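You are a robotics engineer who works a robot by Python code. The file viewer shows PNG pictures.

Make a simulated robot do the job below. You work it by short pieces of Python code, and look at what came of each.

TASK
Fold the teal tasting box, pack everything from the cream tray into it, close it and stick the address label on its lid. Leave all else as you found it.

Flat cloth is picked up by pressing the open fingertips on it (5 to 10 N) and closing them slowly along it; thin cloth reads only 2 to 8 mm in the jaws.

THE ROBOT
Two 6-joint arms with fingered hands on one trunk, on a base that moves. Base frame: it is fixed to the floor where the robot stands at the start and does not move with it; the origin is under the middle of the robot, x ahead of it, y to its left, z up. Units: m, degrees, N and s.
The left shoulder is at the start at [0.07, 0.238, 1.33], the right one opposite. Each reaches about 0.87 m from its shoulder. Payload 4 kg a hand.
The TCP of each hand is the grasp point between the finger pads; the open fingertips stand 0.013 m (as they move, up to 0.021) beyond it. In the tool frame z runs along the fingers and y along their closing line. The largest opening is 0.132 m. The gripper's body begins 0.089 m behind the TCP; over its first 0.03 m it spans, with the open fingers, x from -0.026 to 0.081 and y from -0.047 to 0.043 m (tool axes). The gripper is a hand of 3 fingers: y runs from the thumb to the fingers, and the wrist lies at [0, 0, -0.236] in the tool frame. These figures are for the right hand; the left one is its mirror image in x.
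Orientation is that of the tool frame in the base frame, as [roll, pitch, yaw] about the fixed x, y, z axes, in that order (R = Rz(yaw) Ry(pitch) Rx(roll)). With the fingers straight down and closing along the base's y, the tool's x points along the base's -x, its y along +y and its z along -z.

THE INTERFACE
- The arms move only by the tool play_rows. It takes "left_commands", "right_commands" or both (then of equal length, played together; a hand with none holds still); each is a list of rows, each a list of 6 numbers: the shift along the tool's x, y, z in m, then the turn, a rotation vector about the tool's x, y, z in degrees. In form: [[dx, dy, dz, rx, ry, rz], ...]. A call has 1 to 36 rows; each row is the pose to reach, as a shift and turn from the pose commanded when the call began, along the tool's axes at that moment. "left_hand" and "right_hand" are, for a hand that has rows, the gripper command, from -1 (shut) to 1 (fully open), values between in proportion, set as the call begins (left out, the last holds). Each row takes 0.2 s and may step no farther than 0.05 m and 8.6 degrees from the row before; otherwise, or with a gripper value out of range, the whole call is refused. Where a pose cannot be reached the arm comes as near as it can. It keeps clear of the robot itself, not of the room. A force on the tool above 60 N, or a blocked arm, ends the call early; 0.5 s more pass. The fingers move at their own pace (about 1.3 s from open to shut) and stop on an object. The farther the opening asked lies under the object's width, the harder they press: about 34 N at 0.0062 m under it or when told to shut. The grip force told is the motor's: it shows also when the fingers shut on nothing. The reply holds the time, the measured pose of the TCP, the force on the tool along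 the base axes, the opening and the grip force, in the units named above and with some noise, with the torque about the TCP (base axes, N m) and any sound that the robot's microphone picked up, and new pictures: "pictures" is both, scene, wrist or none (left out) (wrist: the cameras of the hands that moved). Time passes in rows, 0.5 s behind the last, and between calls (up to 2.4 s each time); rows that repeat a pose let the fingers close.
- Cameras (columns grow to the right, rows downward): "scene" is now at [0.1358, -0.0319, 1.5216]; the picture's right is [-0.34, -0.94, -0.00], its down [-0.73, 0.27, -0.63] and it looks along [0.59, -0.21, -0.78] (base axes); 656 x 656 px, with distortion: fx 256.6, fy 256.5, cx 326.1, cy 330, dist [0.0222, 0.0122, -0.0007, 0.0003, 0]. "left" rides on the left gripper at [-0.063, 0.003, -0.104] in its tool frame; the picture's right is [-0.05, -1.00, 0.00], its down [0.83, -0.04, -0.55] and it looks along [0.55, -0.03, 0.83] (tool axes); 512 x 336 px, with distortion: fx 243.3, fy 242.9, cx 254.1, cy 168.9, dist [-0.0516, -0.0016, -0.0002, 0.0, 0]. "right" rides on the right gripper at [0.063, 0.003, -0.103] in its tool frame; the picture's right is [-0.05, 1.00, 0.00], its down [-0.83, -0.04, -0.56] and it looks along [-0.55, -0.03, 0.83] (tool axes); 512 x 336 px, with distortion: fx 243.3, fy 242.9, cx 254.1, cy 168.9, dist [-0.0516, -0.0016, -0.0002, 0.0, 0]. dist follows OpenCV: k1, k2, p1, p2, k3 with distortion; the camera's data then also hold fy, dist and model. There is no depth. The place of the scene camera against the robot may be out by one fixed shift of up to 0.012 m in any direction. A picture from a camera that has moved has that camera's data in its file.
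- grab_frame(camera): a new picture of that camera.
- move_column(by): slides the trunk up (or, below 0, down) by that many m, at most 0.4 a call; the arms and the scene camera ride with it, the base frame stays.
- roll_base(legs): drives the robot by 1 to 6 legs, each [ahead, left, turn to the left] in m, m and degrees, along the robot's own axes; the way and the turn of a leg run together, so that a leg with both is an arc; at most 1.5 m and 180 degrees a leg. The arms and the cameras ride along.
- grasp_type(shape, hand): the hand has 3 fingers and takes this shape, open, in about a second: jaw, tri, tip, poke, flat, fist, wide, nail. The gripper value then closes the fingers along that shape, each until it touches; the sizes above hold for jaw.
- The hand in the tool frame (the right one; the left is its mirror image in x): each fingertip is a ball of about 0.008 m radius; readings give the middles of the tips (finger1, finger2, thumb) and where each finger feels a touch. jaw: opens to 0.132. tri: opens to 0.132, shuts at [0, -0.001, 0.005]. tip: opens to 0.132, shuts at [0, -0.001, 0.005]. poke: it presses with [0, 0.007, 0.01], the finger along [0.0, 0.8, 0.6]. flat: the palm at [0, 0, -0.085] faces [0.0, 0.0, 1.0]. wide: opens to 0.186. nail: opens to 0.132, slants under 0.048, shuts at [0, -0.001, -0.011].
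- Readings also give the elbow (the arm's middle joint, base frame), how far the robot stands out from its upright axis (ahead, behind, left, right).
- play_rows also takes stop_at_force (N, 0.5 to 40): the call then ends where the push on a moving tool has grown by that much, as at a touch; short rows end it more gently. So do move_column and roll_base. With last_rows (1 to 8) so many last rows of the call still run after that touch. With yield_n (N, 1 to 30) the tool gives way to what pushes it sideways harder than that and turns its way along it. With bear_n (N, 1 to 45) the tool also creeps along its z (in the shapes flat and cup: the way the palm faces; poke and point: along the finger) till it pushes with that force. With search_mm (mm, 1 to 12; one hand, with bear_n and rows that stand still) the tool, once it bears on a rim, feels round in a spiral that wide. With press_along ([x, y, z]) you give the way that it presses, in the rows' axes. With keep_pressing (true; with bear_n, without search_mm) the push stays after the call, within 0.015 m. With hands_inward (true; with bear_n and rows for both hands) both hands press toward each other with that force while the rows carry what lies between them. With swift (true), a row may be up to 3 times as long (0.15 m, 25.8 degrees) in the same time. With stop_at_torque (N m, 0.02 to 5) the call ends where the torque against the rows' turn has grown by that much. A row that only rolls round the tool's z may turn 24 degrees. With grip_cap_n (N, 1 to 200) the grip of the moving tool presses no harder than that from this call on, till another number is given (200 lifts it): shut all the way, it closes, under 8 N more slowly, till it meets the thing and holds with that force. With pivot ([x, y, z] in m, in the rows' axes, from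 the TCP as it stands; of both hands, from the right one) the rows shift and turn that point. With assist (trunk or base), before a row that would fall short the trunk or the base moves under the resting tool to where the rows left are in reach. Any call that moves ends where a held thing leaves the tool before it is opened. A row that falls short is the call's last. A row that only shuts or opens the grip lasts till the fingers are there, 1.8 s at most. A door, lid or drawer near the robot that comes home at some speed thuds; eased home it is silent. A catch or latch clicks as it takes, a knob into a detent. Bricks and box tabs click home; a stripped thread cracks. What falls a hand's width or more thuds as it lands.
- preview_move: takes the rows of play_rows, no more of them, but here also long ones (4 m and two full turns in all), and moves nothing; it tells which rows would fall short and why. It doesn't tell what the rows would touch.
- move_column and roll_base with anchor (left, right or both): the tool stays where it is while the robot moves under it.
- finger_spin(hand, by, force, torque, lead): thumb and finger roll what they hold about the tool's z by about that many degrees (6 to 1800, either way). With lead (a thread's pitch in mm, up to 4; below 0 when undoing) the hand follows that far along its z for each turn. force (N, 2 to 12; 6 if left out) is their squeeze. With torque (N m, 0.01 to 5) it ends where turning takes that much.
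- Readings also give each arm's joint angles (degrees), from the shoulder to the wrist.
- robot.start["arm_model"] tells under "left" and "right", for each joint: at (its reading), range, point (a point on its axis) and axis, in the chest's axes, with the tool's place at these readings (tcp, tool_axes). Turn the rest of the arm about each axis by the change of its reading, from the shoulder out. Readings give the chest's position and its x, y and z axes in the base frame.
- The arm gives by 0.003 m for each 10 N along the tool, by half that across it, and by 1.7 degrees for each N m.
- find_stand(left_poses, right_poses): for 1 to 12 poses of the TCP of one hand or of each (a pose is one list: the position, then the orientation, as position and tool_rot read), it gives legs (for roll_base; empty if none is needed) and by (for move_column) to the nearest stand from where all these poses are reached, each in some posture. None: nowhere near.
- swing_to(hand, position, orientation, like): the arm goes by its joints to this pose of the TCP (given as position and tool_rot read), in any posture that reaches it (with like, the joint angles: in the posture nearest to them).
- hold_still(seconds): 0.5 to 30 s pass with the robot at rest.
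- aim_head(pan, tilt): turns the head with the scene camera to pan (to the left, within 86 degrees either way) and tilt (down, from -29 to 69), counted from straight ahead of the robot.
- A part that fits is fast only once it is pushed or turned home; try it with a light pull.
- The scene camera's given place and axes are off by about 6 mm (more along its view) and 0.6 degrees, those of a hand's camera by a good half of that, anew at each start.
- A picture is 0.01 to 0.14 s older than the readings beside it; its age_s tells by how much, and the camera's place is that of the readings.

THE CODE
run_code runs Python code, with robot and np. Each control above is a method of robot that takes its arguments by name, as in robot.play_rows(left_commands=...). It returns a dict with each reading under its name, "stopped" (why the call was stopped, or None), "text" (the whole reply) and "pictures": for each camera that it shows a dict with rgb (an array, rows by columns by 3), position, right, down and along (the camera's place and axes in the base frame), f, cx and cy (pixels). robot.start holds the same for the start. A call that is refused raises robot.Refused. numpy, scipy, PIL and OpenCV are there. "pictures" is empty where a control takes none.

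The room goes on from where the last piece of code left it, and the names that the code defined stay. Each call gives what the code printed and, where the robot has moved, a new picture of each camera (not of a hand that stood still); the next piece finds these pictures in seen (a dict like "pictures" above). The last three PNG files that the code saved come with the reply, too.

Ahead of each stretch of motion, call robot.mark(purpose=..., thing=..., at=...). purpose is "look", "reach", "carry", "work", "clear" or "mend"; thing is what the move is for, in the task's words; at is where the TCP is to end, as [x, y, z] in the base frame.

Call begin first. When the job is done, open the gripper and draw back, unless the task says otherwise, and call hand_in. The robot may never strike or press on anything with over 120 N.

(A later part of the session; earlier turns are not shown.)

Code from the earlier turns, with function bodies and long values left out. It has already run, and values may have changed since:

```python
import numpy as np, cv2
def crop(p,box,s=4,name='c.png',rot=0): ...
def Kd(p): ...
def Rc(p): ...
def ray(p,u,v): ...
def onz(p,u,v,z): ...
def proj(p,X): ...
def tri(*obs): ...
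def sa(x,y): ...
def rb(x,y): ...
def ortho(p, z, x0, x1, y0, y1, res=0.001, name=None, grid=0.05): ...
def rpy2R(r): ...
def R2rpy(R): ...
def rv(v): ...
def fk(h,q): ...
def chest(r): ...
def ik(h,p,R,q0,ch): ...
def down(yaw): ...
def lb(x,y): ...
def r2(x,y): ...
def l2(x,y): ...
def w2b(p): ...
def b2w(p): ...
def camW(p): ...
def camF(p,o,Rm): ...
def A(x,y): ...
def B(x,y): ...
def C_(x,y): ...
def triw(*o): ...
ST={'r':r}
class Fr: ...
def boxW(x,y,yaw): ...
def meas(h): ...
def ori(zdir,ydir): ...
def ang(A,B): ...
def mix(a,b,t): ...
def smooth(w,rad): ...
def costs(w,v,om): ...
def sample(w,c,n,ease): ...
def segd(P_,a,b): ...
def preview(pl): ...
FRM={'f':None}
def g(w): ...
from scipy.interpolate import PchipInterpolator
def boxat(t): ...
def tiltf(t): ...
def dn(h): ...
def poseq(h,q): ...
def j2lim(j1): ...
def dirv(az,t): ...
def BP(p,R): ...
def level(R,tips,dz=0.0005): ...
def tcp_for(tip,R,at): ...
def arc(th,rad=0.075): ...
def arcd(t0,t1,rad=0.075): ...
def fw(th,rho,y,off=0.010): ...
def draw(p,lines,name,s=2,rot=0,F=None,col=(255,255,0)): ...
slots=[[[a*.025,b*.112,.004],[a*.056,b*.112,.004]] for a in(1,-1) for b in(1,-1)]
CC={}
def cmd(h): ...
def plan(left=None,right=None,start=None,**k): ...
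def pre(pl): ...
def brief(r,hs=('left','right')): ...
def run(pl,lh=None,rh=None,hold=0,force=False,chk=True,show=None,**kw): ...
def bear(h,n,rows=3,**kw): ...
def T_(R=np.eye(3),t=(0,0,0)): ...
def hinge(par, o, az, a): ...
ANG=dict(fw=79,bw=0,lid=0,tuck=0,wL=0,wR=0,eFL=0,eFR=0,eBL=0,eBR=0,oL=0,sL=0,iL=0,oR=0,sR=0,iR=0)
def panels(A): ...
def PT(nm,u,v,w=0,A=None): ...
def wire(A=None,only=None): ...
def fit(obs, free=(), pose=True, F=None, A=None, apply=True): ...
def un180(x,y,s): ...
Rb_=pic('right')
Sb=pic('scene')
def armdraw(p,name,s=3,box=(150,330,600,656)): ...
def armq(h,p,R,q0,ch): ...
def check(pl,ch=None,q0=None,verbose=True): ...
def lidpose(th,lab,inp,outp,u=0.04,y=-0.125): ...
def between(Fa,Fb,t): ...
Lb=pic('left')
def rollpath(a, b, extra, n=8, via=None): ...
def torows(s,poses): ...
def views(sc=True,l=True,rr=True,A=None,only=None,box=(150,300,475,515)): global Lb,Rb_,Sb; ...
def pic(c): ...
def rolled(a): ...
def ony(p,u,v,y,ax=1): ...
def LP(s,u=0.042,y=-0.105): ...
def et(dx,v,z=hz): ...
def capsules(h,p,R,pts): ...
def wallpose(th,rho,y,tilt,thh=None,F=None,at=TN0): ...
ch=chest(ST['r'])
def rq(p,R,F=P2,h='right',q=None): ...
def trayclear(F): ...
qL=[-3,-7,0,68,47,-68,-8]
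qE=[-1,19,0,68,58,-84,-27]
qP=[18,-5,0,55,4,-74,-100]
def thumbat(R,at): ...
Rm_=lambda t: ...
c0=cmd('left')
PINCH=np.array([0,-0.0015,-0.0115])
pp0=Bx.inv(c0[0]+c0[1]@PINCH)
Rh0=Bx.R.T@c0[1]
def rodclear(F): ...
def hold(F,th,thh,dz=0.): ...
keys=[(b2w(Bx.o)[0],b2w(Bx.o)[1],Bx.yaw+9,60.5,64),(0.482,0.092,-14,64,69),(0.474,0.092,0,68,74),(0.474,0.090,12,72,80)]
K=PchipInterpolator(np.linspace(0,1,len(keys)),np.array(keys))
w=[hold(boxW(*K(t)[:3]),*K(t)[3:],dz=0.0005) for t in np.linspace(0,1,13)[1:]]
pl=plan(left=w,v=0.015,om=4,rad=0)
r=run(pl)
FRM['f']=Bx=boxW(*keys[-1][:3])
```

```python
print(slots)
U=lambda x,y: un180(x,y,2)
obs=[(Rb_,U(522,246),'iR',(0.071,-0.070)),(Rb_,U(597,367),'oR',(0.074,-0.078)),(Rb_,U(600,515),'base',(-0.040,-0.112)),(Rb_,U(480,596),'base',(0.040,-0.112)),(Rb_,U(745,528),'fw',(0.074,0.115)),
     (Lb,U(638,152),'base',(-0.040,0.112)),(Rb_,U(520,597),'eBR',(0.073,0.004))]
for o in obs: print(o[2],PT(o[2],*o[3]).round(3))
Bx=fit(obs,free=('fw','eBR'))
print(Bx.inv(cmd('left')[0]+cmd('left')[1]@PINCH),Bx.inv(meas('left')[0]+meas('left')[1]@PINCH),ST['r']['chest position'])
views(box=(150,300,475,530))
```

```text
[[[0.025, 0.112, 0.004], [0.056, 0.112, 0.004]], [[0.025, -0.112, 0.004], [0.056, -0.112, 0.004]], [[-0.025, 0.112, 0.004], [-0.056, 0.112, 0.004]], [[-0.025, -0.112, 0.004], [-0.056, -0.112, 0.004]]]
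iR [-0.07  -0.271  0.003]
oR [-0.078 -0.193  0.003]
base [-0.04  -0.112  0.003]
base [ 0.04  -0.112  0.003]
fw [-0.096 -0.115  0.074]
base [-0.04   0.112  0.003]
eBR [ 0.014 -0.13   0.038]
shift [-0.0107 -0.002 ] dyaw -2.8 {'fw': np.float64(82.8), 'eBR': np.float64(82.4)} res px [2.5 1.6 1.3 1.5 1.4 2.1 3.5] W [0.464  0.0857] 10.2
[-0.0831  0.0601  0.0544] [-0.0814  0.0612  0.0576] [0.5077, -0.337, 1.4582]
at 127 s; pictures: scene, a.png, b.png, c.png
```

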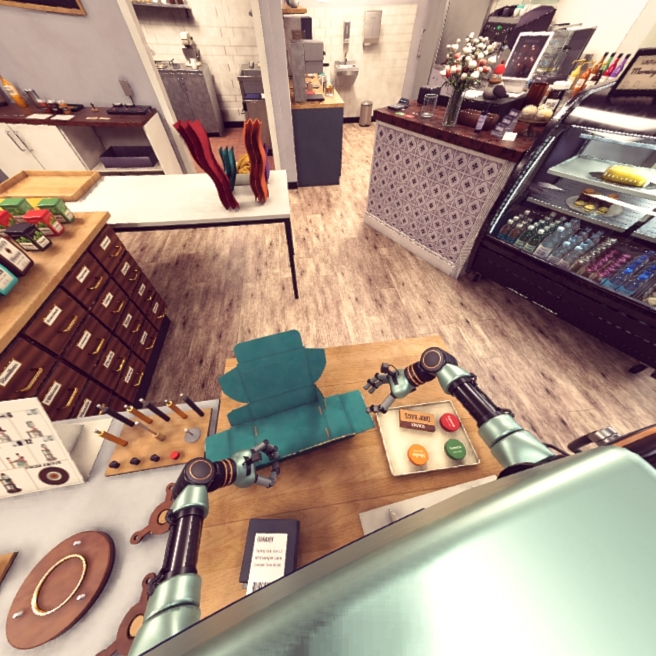

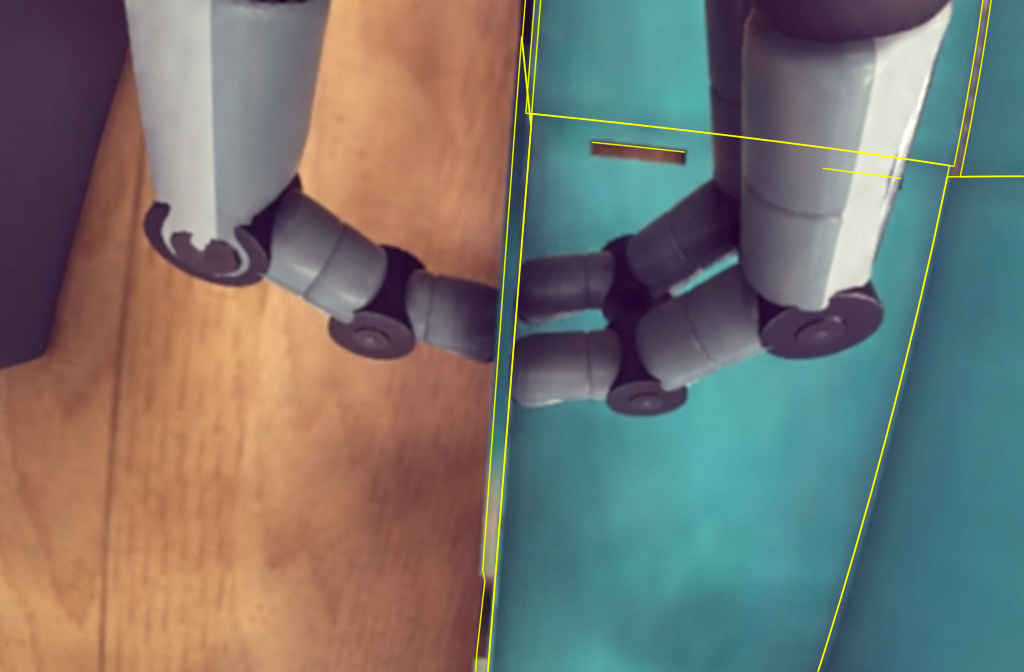

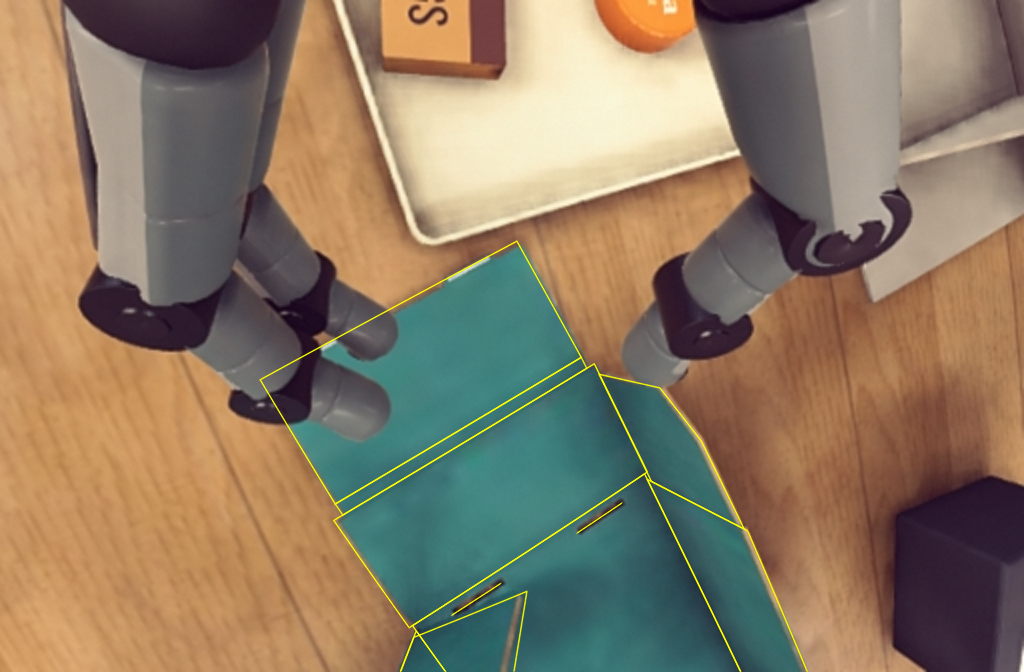

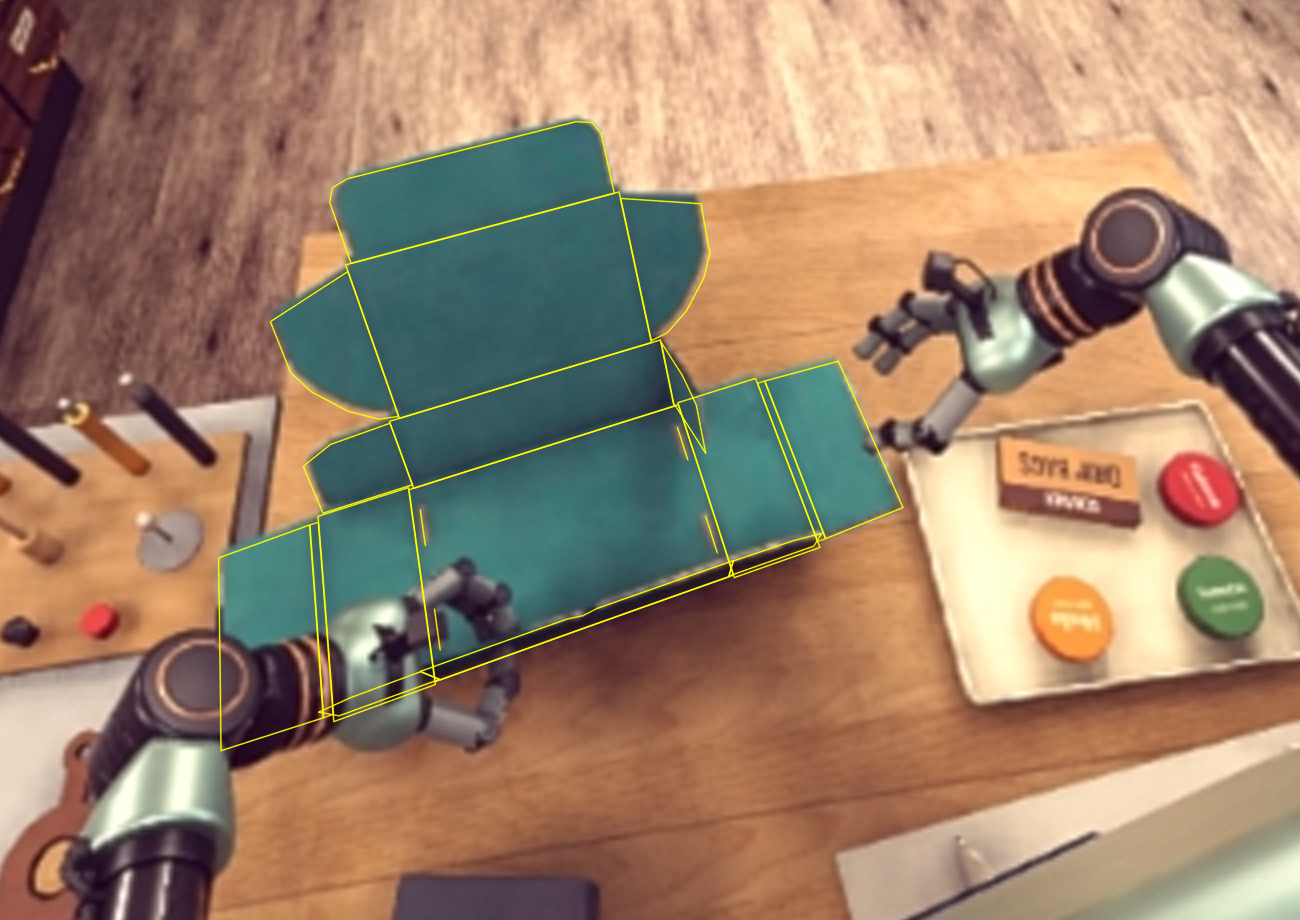

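```python
P2=boxW(0.487,0.06,22)
c0=cmd('left');hp=Bx.inv(c0[0]);hR=Bx.R.T@c0[1]
def lhold(F,dth=0,dz=0,roll=0):
    Q=rv([0,dth,0]);o=np.array([-0.076,0,0.003]);p=o+Q@(hp-o)+[0,0,dz];R=Q@hR
    return F.p(p),F.R@R
ks=[(0.464,0.0857,10.2),(0.474,0.083,16),(0.481,0.074,20.5),(0.487,0.06,22)]
K=PchipInterpolator(np.linspace(0,1,4),np.array(ks))
print([round(trayclear(boxW(*K(t))),3) for t in np.linspace(0,1,9)])
FJ60=np.array([0,0.0378,0.0052])
def earR(dx,v,tilt=54,z=0.045,F=None,hx=-0.079,tip=FJ60):
    F=F or FRM['f'];R=ori(dirv(90,tilt),[1,0,0]);return F.p(tcp_for(tip,R,[hx+dx,-0.115-v,z])),F.R@R
for t in(45,54,60):
    print(t)
    for dx,v,z in((-0.045,0.06,0.11),(-0.05,0.052,0.045),(0.05,-0.017,0.045)):
        q,e,cd,rd,jm=armq('right',*earR(dx,v,t,z,P2),qE,ch);print('  ',q.round(0),'e %.3f card %.3f jm %.0f'%(e,cd,jm))
print(P2.inv(meas('right')[0]))
```

```text
[np.float64(0.005), np.float64(0.004), np.float64(0.003), np.float64(0.002), np.float64(0.005), np.float64(0.013), np.float64(0.017), np.float64(0.02), np.float64(0.021)]
45
   [ -7.  25.   0.  81.  69. -89. -20.] e 0.000 card 0.040 jm 35
   [ -3.  20.   0.  65.  64. -84. -31.] e 0.000 card 0.025 jm 29
   [ 12.   8.   0.  52.  52. -83. -29.] e 0.000 card 0.056 jm 18
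54
   [ -3.  25.   0.  70.  77. -92. -28.] e 0.000 card 0.041 jm 35
   [  3.  20.   0.  51.  71. -88. -41.] e 0.000 card 0.039 jm 29
   [ 20.  10.   0.  33.  61. -83. -40.] e 0.000 card 0.094 jm 19
60
   [  0.  25.   0.  62.  81. -95. -33.] e 0.000 card 0.045 jm 34
   [ 10.  20.   0.  36.  74. -91. -49.] e 0.000 card 0.060 jm 29
   [ 30.  10.   0.  11.  65. -82. -52.] e 0.006 card 0.146 jm 22
[-0.0839 -0.2134  0.1281]
at 127 s; pictures: none, as the robot has not moved
```

```python
ks=[(0.464,0.0857,10.2),(0.476,0.090,16),(0.484,0.078,20.5),(0.487,0.06,22)]
K=PchipInterpolator(np.linspace(0,1,4),np.array(ks));print([round(float(trayclear(boxW(*K(t)))),3) for t in np.linspace(0,1,9)])
ts=np.linspace(0,1,9)[1:]
wl=[lhold(boxW(*K(t)),3*t,0.002*min(1,4*t)) for t in ts]+[lhold(P2,3,-0.002)]
wr=[earR(-0.052,0.058,54,0.108,P2)]
pl=plan(left=wl,right=wr,v=0.014,om=6,rad=0);check(pl)
robot.mark(purpose='carry',thing='teal tasting box',at=wl[-1][0].tolist())
FRM['f']=Bx=P2;ANG['fw']=86
r=run(pl)
views(box=(150,300,475,530))
```

```text
[0.005, 0.008, 0.009, 0.009, 0.01, 0.017, 0.021, 0.022, 0.021]
left 8 rows ikerr 0.000 card 0.260 rods 0.222 q [-10. -10.   0.  76.  41. -61. -10.] j2margin -0 j4min 76 |j5|max 47 |j6| 61-68 |j7|max 18
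right 8 rows ikerr 0.000 card 0.039 rods 0.519 q [ -5.  25.   0.  72.  77. -91. -28.] j2margin 35 j4min 72 |j5|max 78 |j6| 76-91 |j7|max 28
left p [-0.076   0.0513  0.0482] F [0.  2.3 8.6] w 0.0 g 30.3 tips [[-0.072, 0.0524, 0.0645], [-0.0729, 0.067, 0.0474], [-0.0865, 0.06, 0.0565]]
   touch [[-0.0773, 0.0482, 0.0619], [-0.0773, 0.0644, 0.0441], [-0.0806, 0.0583, 0.0547]]
right p [-0.1676 -0.177   0.1108] F [1.1 0.8 0.6] w 0.0595 g 0.0 tips [[-0.1294, -0.1658, 0.1174], [-0.1302, -0.1806, 0.098], [-0.2065, -0.1734, 0.1081]]
at 129 s; pictures: scene, right, left, a.png, b.png, c.png
```

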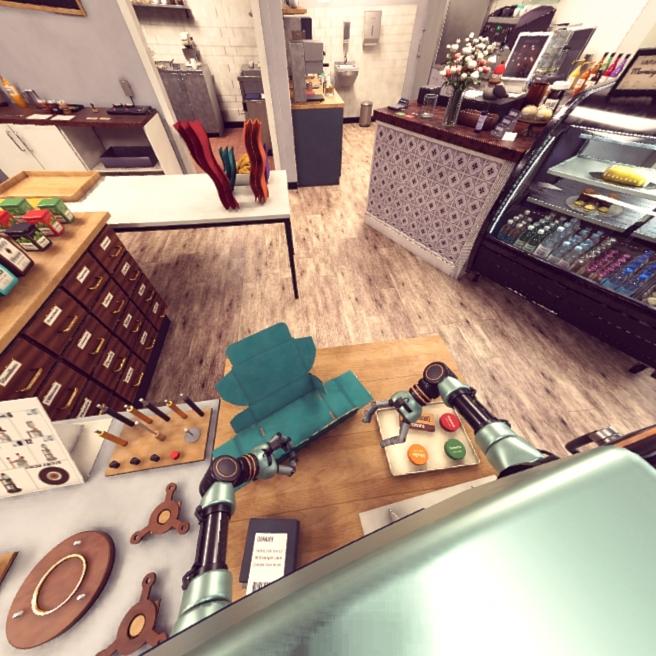

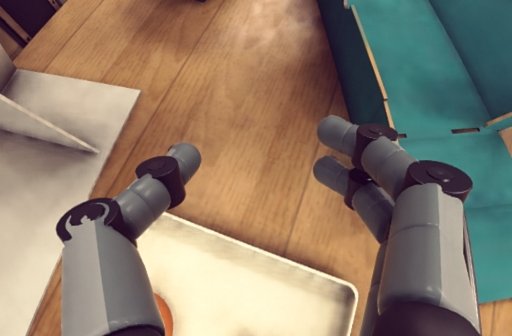

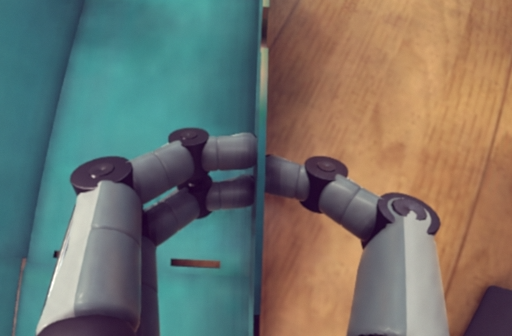

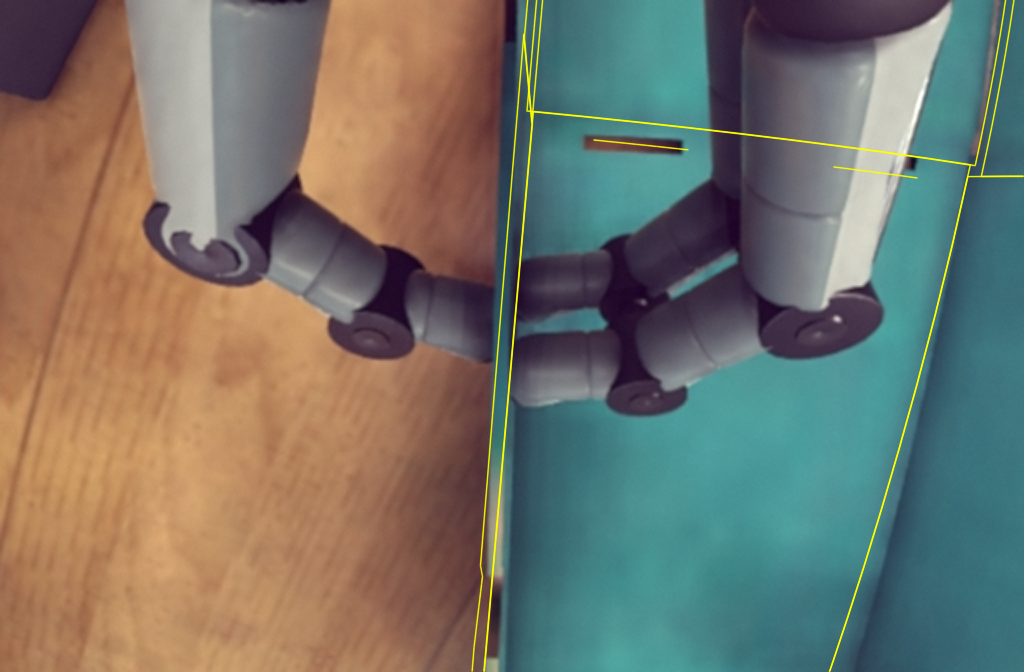

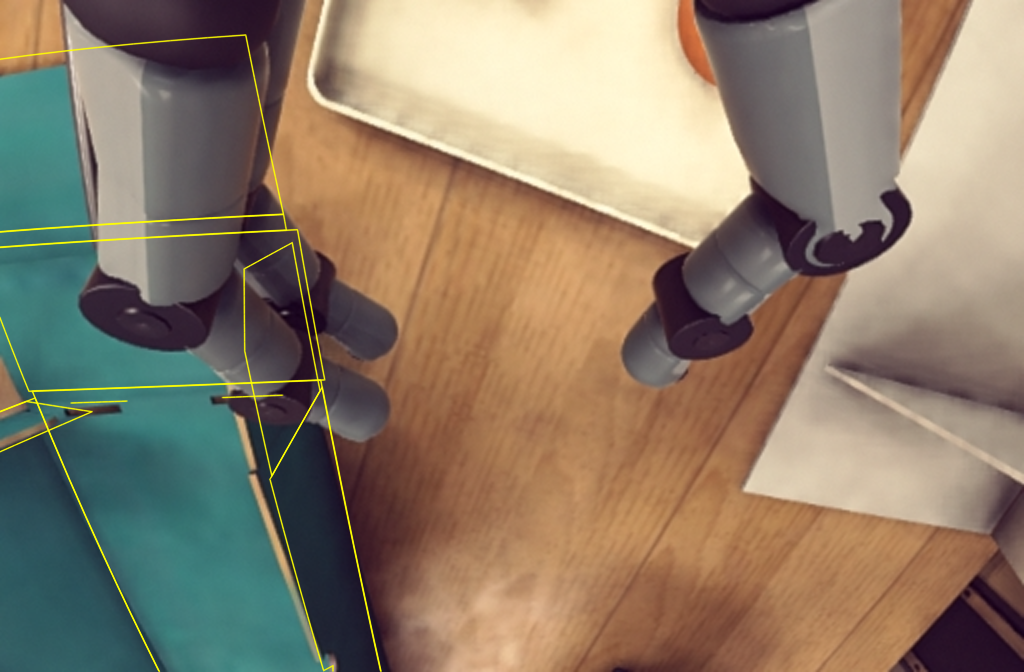

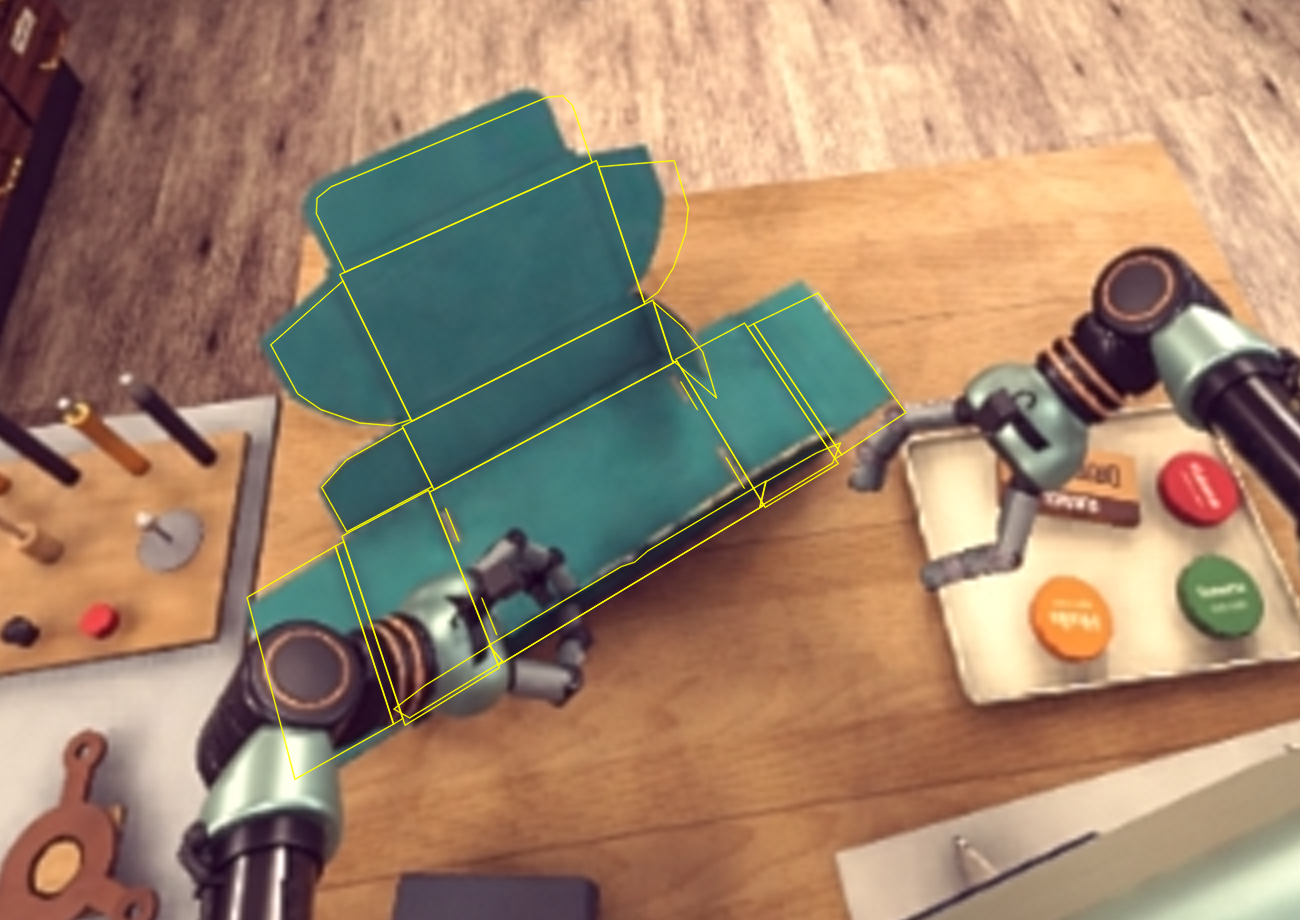

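```python
obs=[(Rb_,U(94,410),'base',(0.040,-0.112)),(Rb_,U(213,400),'base',(-0.025,-0.112)),(Rb_,U(253,474),'fw',(0.074,0.115)),(Lb,U(633,146),'base',(-0.040,0.112)),(Rb_,U(322,657),'fw',(0.074,0.011)),
     (Sb,(150+803/4,300+281/4),'iR',(0.071,0.070))]
Bx=fit(obs,free=('fw',))
FRM['f']=Bx
hx=PT('fw',0.042,0.115)[0];print(hx)
path=[(-0.052,0.054,0.045),(-0.02,0.054,0.045),(0.015,0.052,0.045),(0.045,0.03,0.045),(0.053,0.003,0.045),(0.05,-0.02,0.045)]
wr=[earR(dx,v,54,z,hx=hx) for dx,v,z in path]
pl=plan(right=wr,v=0.02,om=6,rad=0.012);check(pl);print(pre(pl))
views(l=False,sc=False)
```

```text
shift [0.0015 0.0013] dyaw 2.7 {'fw': np.float64(84.7)} res px [1.4 1.3 0.7 1.2 4.8 0.3] W [0.4879 0.0618] 24.7
-0.07989489672381613
right 12 rows ikerr 0.004 card 0.038 rods 0.410 q [ 24.   9.   0.  27.  59. -83. -43.] j2margin 19 j4min 11 |j5|max 76 |j6| 81-91 |j7|max 53
['right hand would fall short: row 9 (row 9: the arm is stretched; short by 0.01 m and 0.0 degrees; another posture of the arm reaches the last pose; with assist the robot looks for a place from which the rows are in reach)']
at 129 s; pictures: scene, b.png
```

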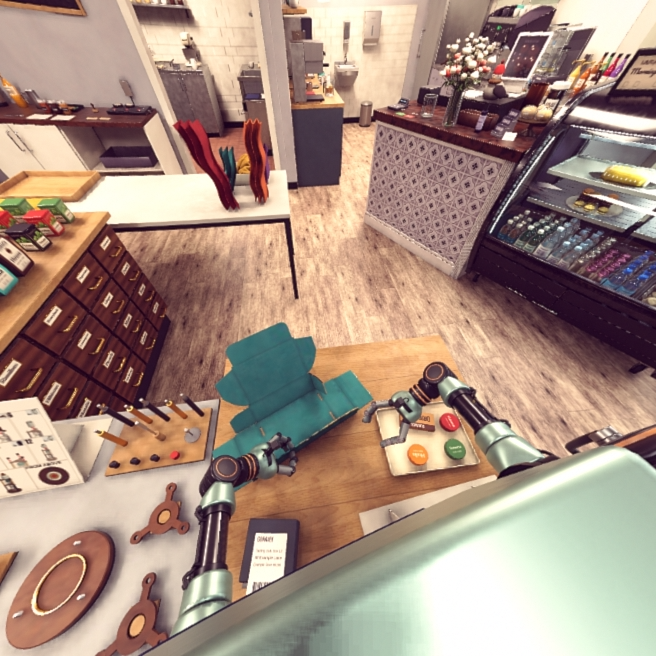

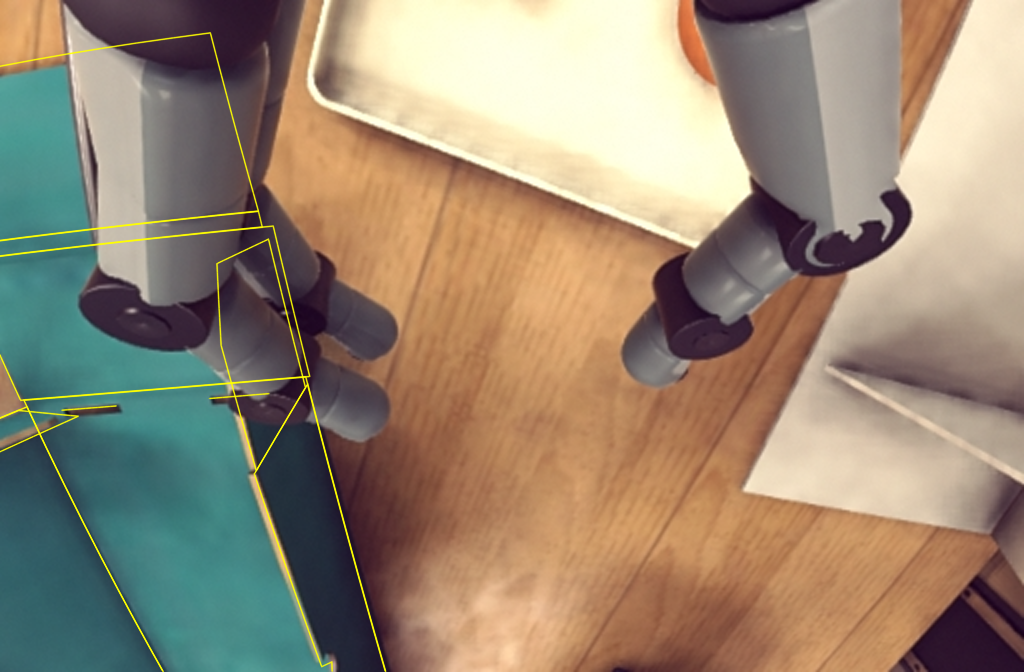

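```python
path=[(-0.052,0.054,54),(-0.02,0.054,51),(0.015,0.052,46),(0.045,0.03,43),(0.053,0.003,43),(0.05,-0.024,43)]
wr=[earR(dx,v,t,0.045,hx=hx) for dx,v,t in path]
pl=plan(right=wr,v=0.02,om=6,rad=0.012);check(pl)
robot.mark(purpose='work',thing='front right ear of the teal tasting box',at=wr[-1][0].tolist())
r=run(pl,show=('left','right'))
ANG['eFR']=130
views(l=False,box=(150,300,475,530))
```

```text
right 12 rows ikerr 0.000 card 0.038 rods 0.406 q [ 13.   6.   0.  53.  48. -83. -29.] j2margin 16 j4min 45 |j5|max 76 |j6| 83-91 |j7|max 43
left p [-0.075   0.0535  0.0481] F [-1.2  1.   9. ] w 0.0 g 30.1 tips [[-0.0717, 0.0534, 0.0652], [-0.0712, 0.0689, 0.0473], [-0.0851, 0.0625, 0.0564]]
   touch [[-0.0768, 0.0502, 0.0616], [-0.0753, 0.0666, 0.0443], [-0.079, 0.0601, 0.0542]]
right p [-0.0668 -0.0934  0.0465] F [ 0.2 -0.6 -1.1] w 0.0597 g 0.1 tips [[-0.0286, -0.0812, 0.051], [-0.0294, -0.0994, 0.0348], [-0.1057, -0.0904, 0.043]]
   touch [[-0.0296, -0.0734, 0.049], None, None]
at 133 s; pictures: scene, right, b.png, c.png
```

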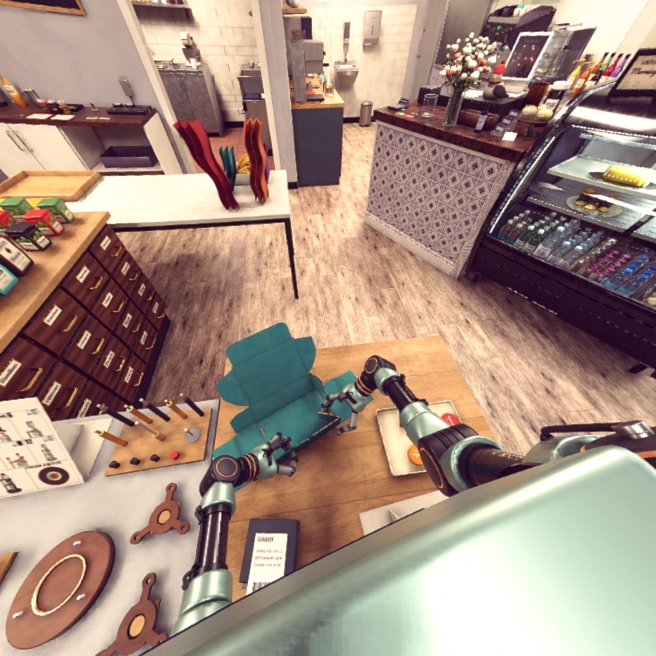

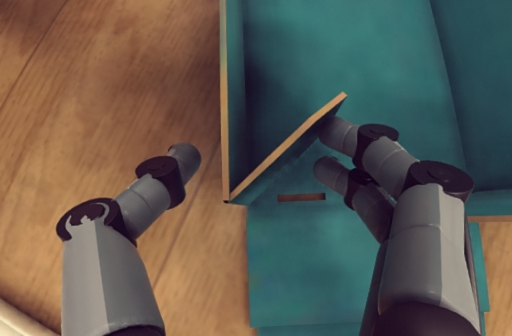

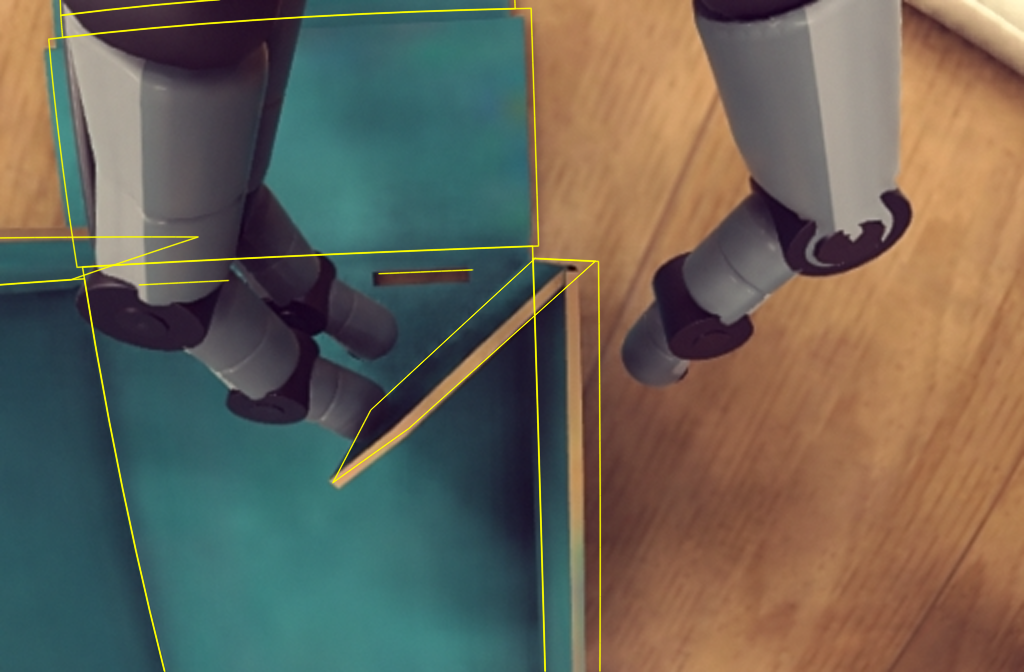

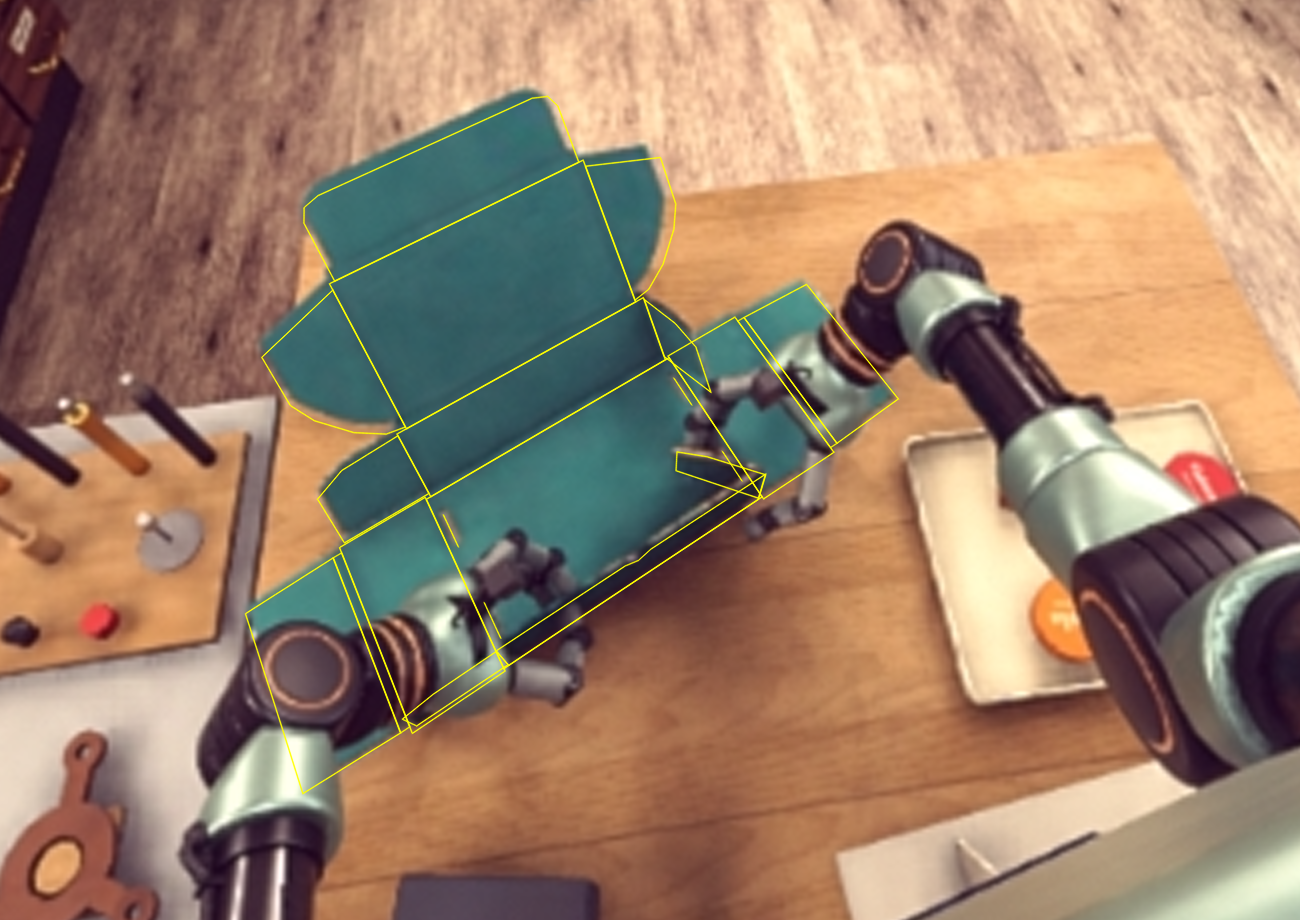

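```python
ANG['fw']=88.5
cR=cmd('right');tgt=(cR[0]+Bx.R@np.array([-0.005,0.002,0]),cR[1])
robot.mark(purpose='work',thing='front right ear of the teal tasting box',at=tgt[0].tolist())
r=run({'right':[mix(cR,tgt,0.5),tgt,tgt]},rh=g(0.02),show=('left','right'))
ANG['eFR']=156
views(l=False,sc=False)
```

```text
left p [-0.075   0.0535  0.0481] F [-0.8  1.6  9.1] w 0.0 g 30.1 tips [[-0.0717, 0.0534, 0.0652], [-0.0712, 0.0689, 0.0473], [-0.0851, 0.0626, 0.0564]]
   touch [[-0.0756, 0.0506, 0.0618], [-0.0766, 0.0669, 0.0439], [-0.079, 0.0603, 0.0542]]
right p [-0.0716 -0.0922  0.0481] F [ 1.3 -0.3  0.1] w 0.0352 g 5.2 tips [[-0.0398, -0.0803, 0.0523], [-0.0493, -0.0984, 0.0367], [-0.0926, -0.0898, 0.0455]]
   touch [[-0.0454, -0.0771, 0.0516], None, None]
at 134 s; pictures: scene, right, b.png
```

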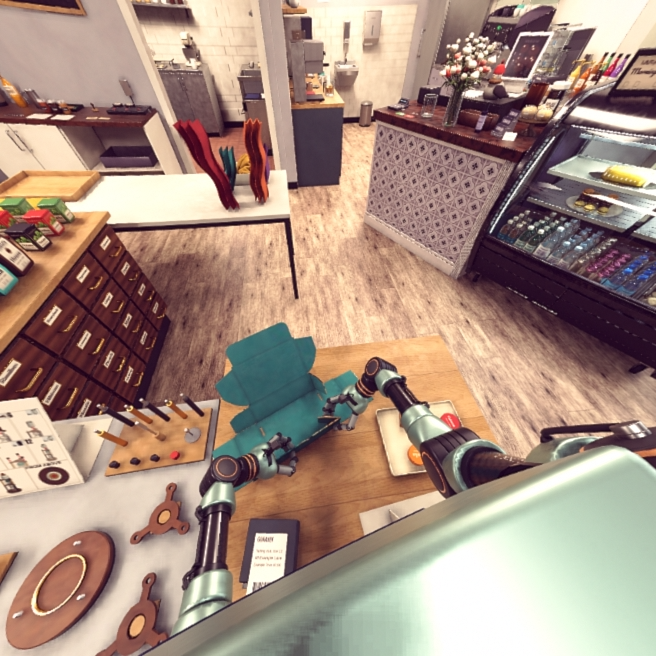

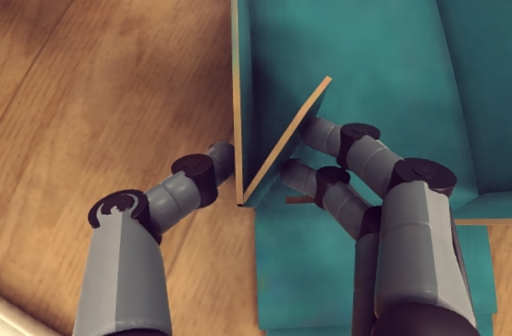

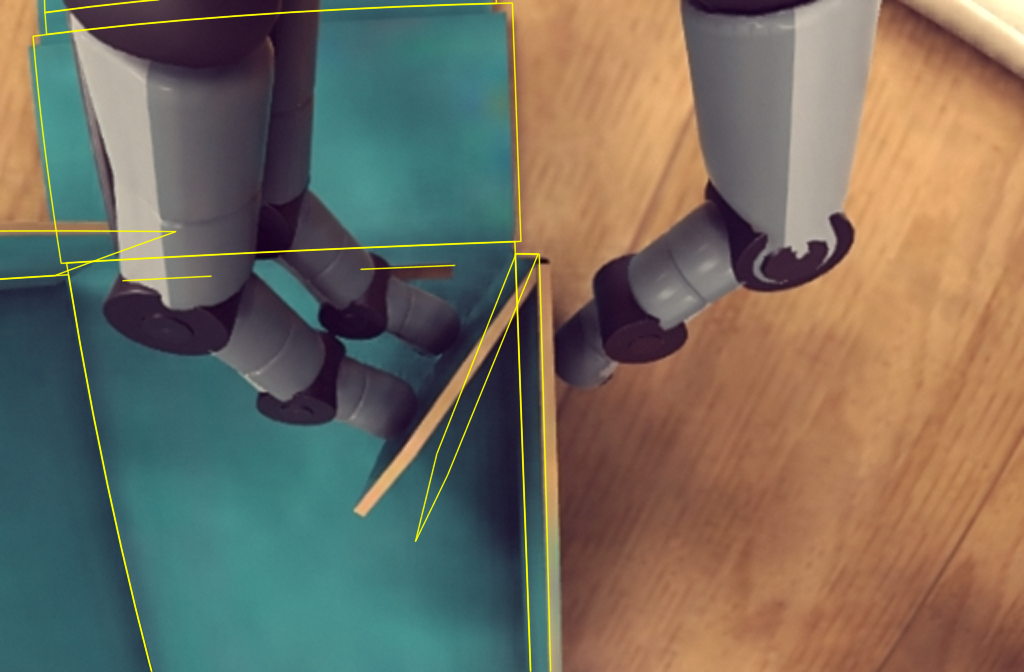

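```python
views(l=False,sc=False)
t=robot.preview_move(right_commands=[[0,0,0,0,0,0]]);print(t['text'])
```

```text
every row is in reach
right fingertips at the last pose, as now bent (base frame): [[0.931, -0.441, 0.834], [0.93, -0.458, 0.816], [0.905, -0.458, 0.826]]
at 136 s; pictures: scene, right, b.png
```

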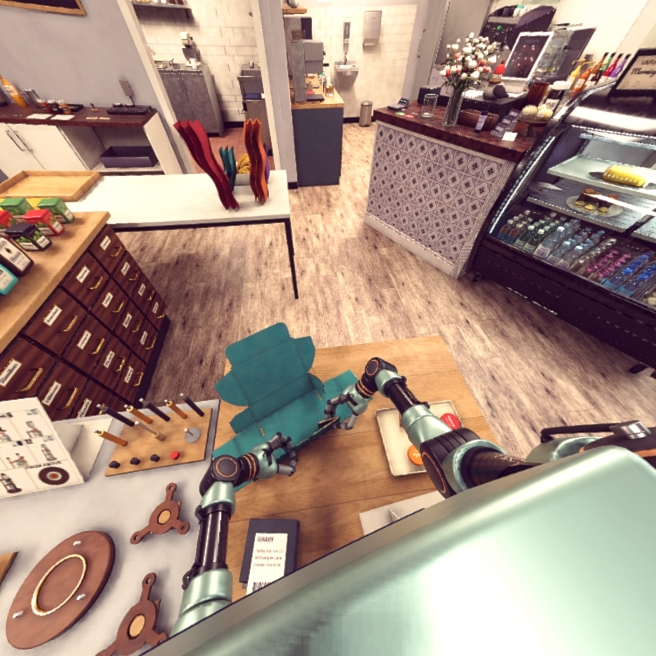

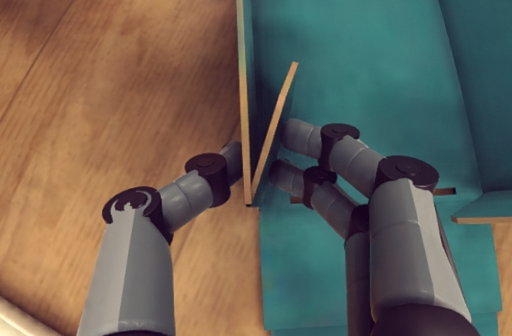

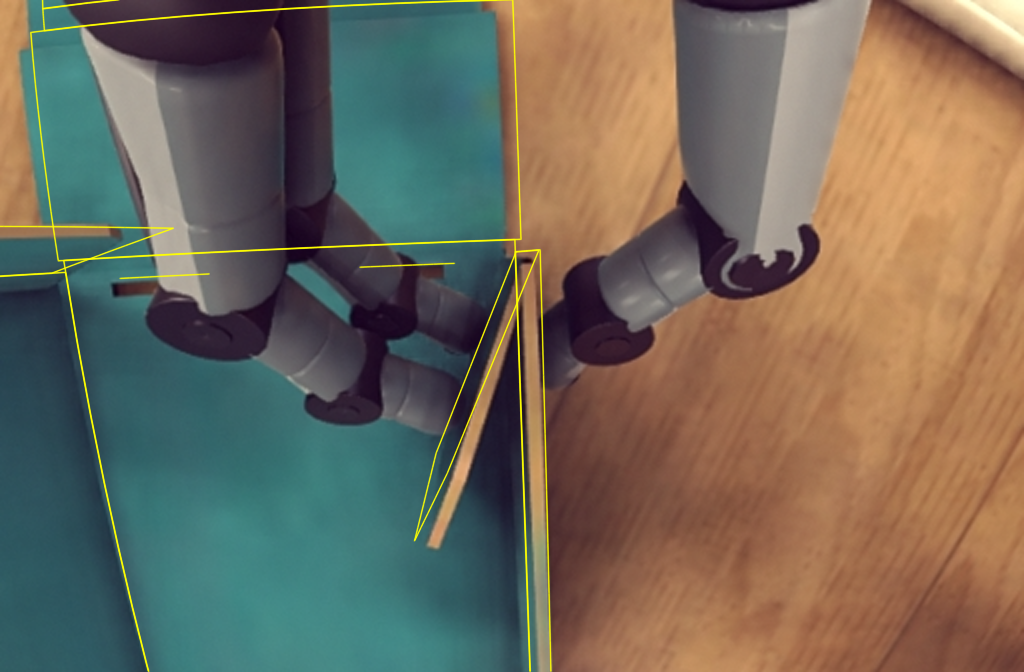

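```python
CC[('right',ST['r']['time'])]=tgt
pm,Rm=meas('right')
def intool(u,v,x):
    o,d=ray(Rb_,*U(u,v));o=Rm.T@(o-pm);d=Rm.T@d;return (o+d*(x-o[0])/d[0]).round(4)
print('60 thumb',intool(712,336,0.009),intool(848,243,0.012),'tip',intool(655,358,0.0),'finger',intool(268,408,0.021),intool(135,316,0.024),intool(358,408,0.012))
print('20 thumb',intool(612,344,0.009),intool(760,268,0.012),'finger',intool(343,408,0.021),intool(202,331,0.024))
obs=[(Rb_,U(113,290),'base',(0.056,-0.112)),(Rb_,U(443,272),'base',(-0.056,-0.112)),(Rb_,U(527,259),'fw',(0.074,0.115)),(Rb_,U(496,12),'oR',(0.074,-0.078)),(Rb_,U(20,50),'oR',(0.074,0.078)),(Lb,U(633,146),'base',(-0.040,0.112))]
Bx=fit(obs,free=('fw',))
```

```text
60 thumb [ 0.009  -0.0436 -0.0149] [ 0.012  -0.0548 -0.0457] tip [ 0.     -0.0389  0.0088] finger [ 0.021   0.0478 -0.0139] [ 0.024   0.0507 -0.0491] [0.012  0.0364 0.0062]
20 thumb [ 0.009  -0.0222 -0.0134] [ 0.012  -0.0423 -0.0402] finger [ 0.021   0.0333 -0.0126] [ 0.024   0.0435 -0.045 ]
shift [0.0026 0.0028] dyaw 0.7 {'fw': np.float64(87.1)} res px [0.4 0.9 0.7 3.  1.9 5. ] W [0.4891 0.0654] 25.4
at 136 s; pictures: none, as the robot has not moved
```

```python
ch=chest(ST['r']);cL=cmd('left');hp=Bx.inv(cL[0]);hR=Bx.R.T@cL[1];print(hp,Bx.inv(meas('left')[0]))
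def yawed(F,d,sh=(0,0)):
    pv=np.array([-0.078,0.061,0]);F2=Fr(F.o,F.yaw+d);return Fr(F.o+F.p(pv)-F2.p(pv)+w2b([sh[0],sh[1],0])-w2b([0,0,0]),F.yaw+d)
def lroll(F,a,dz=0):
    Q=rv([-a,0,0]);o=np.array([0,0.119,0.002]);return F.p(o+Q@(hp-o)+[0,0,dz]),F.R@Q@hR
F1=np.array([0.012,0.010,0.005])
for d,sh in((0,(0,0)),(-7,(0,0)),(-10,(0,0.005))):
    F=yawed(Bx,d,sh);print('pose',b2w(F.o)[:2],F.yaw+9,'L jm',[round(armq('left',*lroll(F,a,0.003),qL,ch)[4],1) for a in(0,11)], 'pinch',rq([0,-0.115,0.03],ori(dirv(90,6),[0,1,0]),F,q=qP))
    for az,t in((90,35),(75,38),(60,42)):
        R=ori(dirv(az,t),rv([0,0,az])@[0,-1,0]);p=tcp_for(F1,R,[-0.015,-0.238,0.028]);print('   ',az,t,rq(p,R,F,q=qE),b2w(F.p(p))[:2])
```

```text
[-0.0791  0.0532  0.0448] [-0.077   0.0517  0.0481]
pose [0.4891 0.0654] 25.40643795172829 L jm [np.float64(-0.4), np.float64(4.8)] pinch q [  19.   -8.    0.   53.   -1.  -73. -101.] e 0.000 card 0.082 rod 0.382 jm 2
    90 35 q [ 38.  15.   0.  11.  45. -69. -47.] e 0.022 card 0.197 rod 0.514 jm 29 [ 0.5741 -0.1718]
    75 38 q [ 35.  16.   0.  11.  56. -67. -41.] e 0.011 card 0.182 rod 0.512 jm 30 [ 0.5701 -0.1702]
    60 42 q [ 29.  17.   0.  17.  68. -64. -34.] e 0.000 card 0.147 rod 0.509 jm 29 [ 0.5667 -0.1674]
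pose [0.4858 0.0538] 18.40643795172829 L jm [np.float64(0.5), np.float64(5.7)] pinch q [ 13.  -6.   0.  61.  -0. -75. -95.] e 0.000 card 0.057 rod 0.400 jm 3
    90 35 q [ 35.  17.   0.  11.  51. -71. -46.] e 0.002 card 0.182 rod 0.535 jm 31 [ 0.5412 -0.192 ]
    75 38 q [ 20.  19.   0.  34.  62. -70. -29.] e 0.000 card 0.107 rod 0.533 jm 29 [ 0.5374 -0.1899]
    60 42 q [  9.  20.   0.  45.  72. -63. -19.] e 0.000 card 0.064 rod 0.530 jm 30 [ 0.5344 -0.1868]
pose [0.4839 0.0539] 15.40643795172829 L jm [np.float64(1.5), np.float64(6.5)] pinch q [ 11.  -7.   0.  63.  -0. -75. -92.] e 0.000 card 0.048 rod 0.402 jm 3
    90 35 q [ 23.  18.   0.  31.  54. -75. -36.] e 0.000 card 0.121 rod 0.538 jm 29 [ 0.5264 -0.1944]
    75 38 q [ 13.  20.   0.  44.  64. -69. -24.] e 0.000 card 0.077 rod 0.536 jm 30 [ 0.5228 -0.1921]
    60 42 q [  4.  21.   0.  52.  74. -60. -14.] e 0.000 card 0.046 rod 0.533 jm 30 [ 0.5199 -0.1888]
at 136 s; pictures: scene
```

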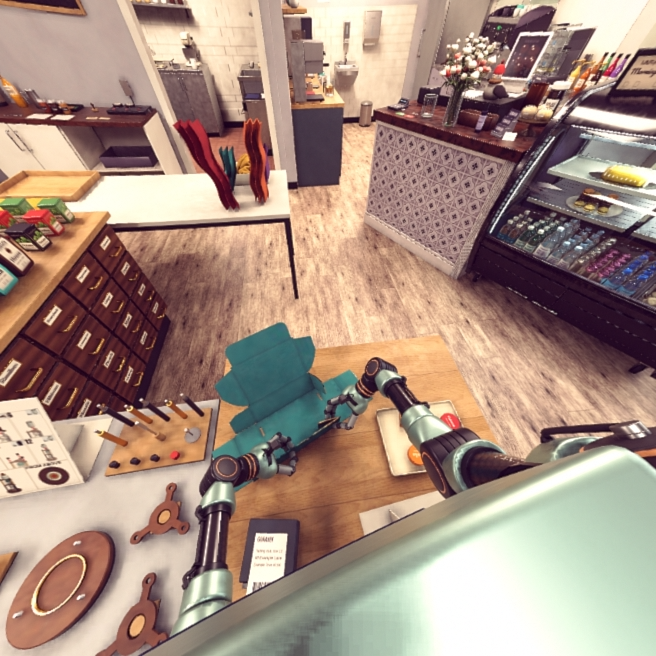

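```python
P3=yawed(Bx,-8,(0,0.002))
def sideR(y,z,az=70,t=40,tw=0,x=-0.015,F=None,tip=F1):
    F=F or FRM['f'];R=ori(dirv(az,t),rv([0,0,az])@[0,-1,0])@rv([0,0,-tw]);return F.p(tcp_for(tip,R,[x,y,z])),F.R@R
cR=cmd('right');pre_=sideR(-0.292,0.115,F=P3,x=-0.03)
v1=(cR[0]-cR[1][:,2]*0.06+Bx.R@np.array([0.003,-0.01,0]),cR[1]);v2=mix(v1,pre_,0.5);v2=(v2[0]+[0,0,0.015],v2[1])
pl=plan(right=[v1,v2],v=0.03,om=7,rad=0.02);check(pl)
robot.mark(purpose='reach',thing='right side flap of the teal tasting box',at=pre_[0].tolist())
r=run(pl,rh=g(0.04),show=('left','right'))
ANG['eFR']=90
views(l=False,box=(150,300,475,530))
```

```text
right 6 rows ikerr 0.000 card 0.057 rods 0.417 q [  6.  24.   0.  69.  65. -85. -15.] j2margin 17 j4min 56 |j5|max 65 |j6| 85-90 |j7|max 27
left p [-0.0768  0.0515  0.048 ] F [-0.5  1.2  9. ] w 0.0 g 29.9 tips [[-0.0735, 0.0514, 0.0651], [-0.0728, 0.0669, 0.0472], [-0.0868, 0.0602, 0.055]]
   touch [[-0.0797, 0.0482, 0.0606], [-0.0783, 0.065, 0.0445], [-0.0828, 0.0586, 0.0554]]
right p [-0.0837 -0.2234  0.1168] F [-0.9  0.6  0.3] w 0.04 g 0.1 tips [[-0.0537, -0.2181, 0.1208], [-0.0576, -0.2366, 0.1052], [-0.1113, -0.2132, 0.1135]]
at 137 s; pictures: scene, right, b.png, c.png
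```

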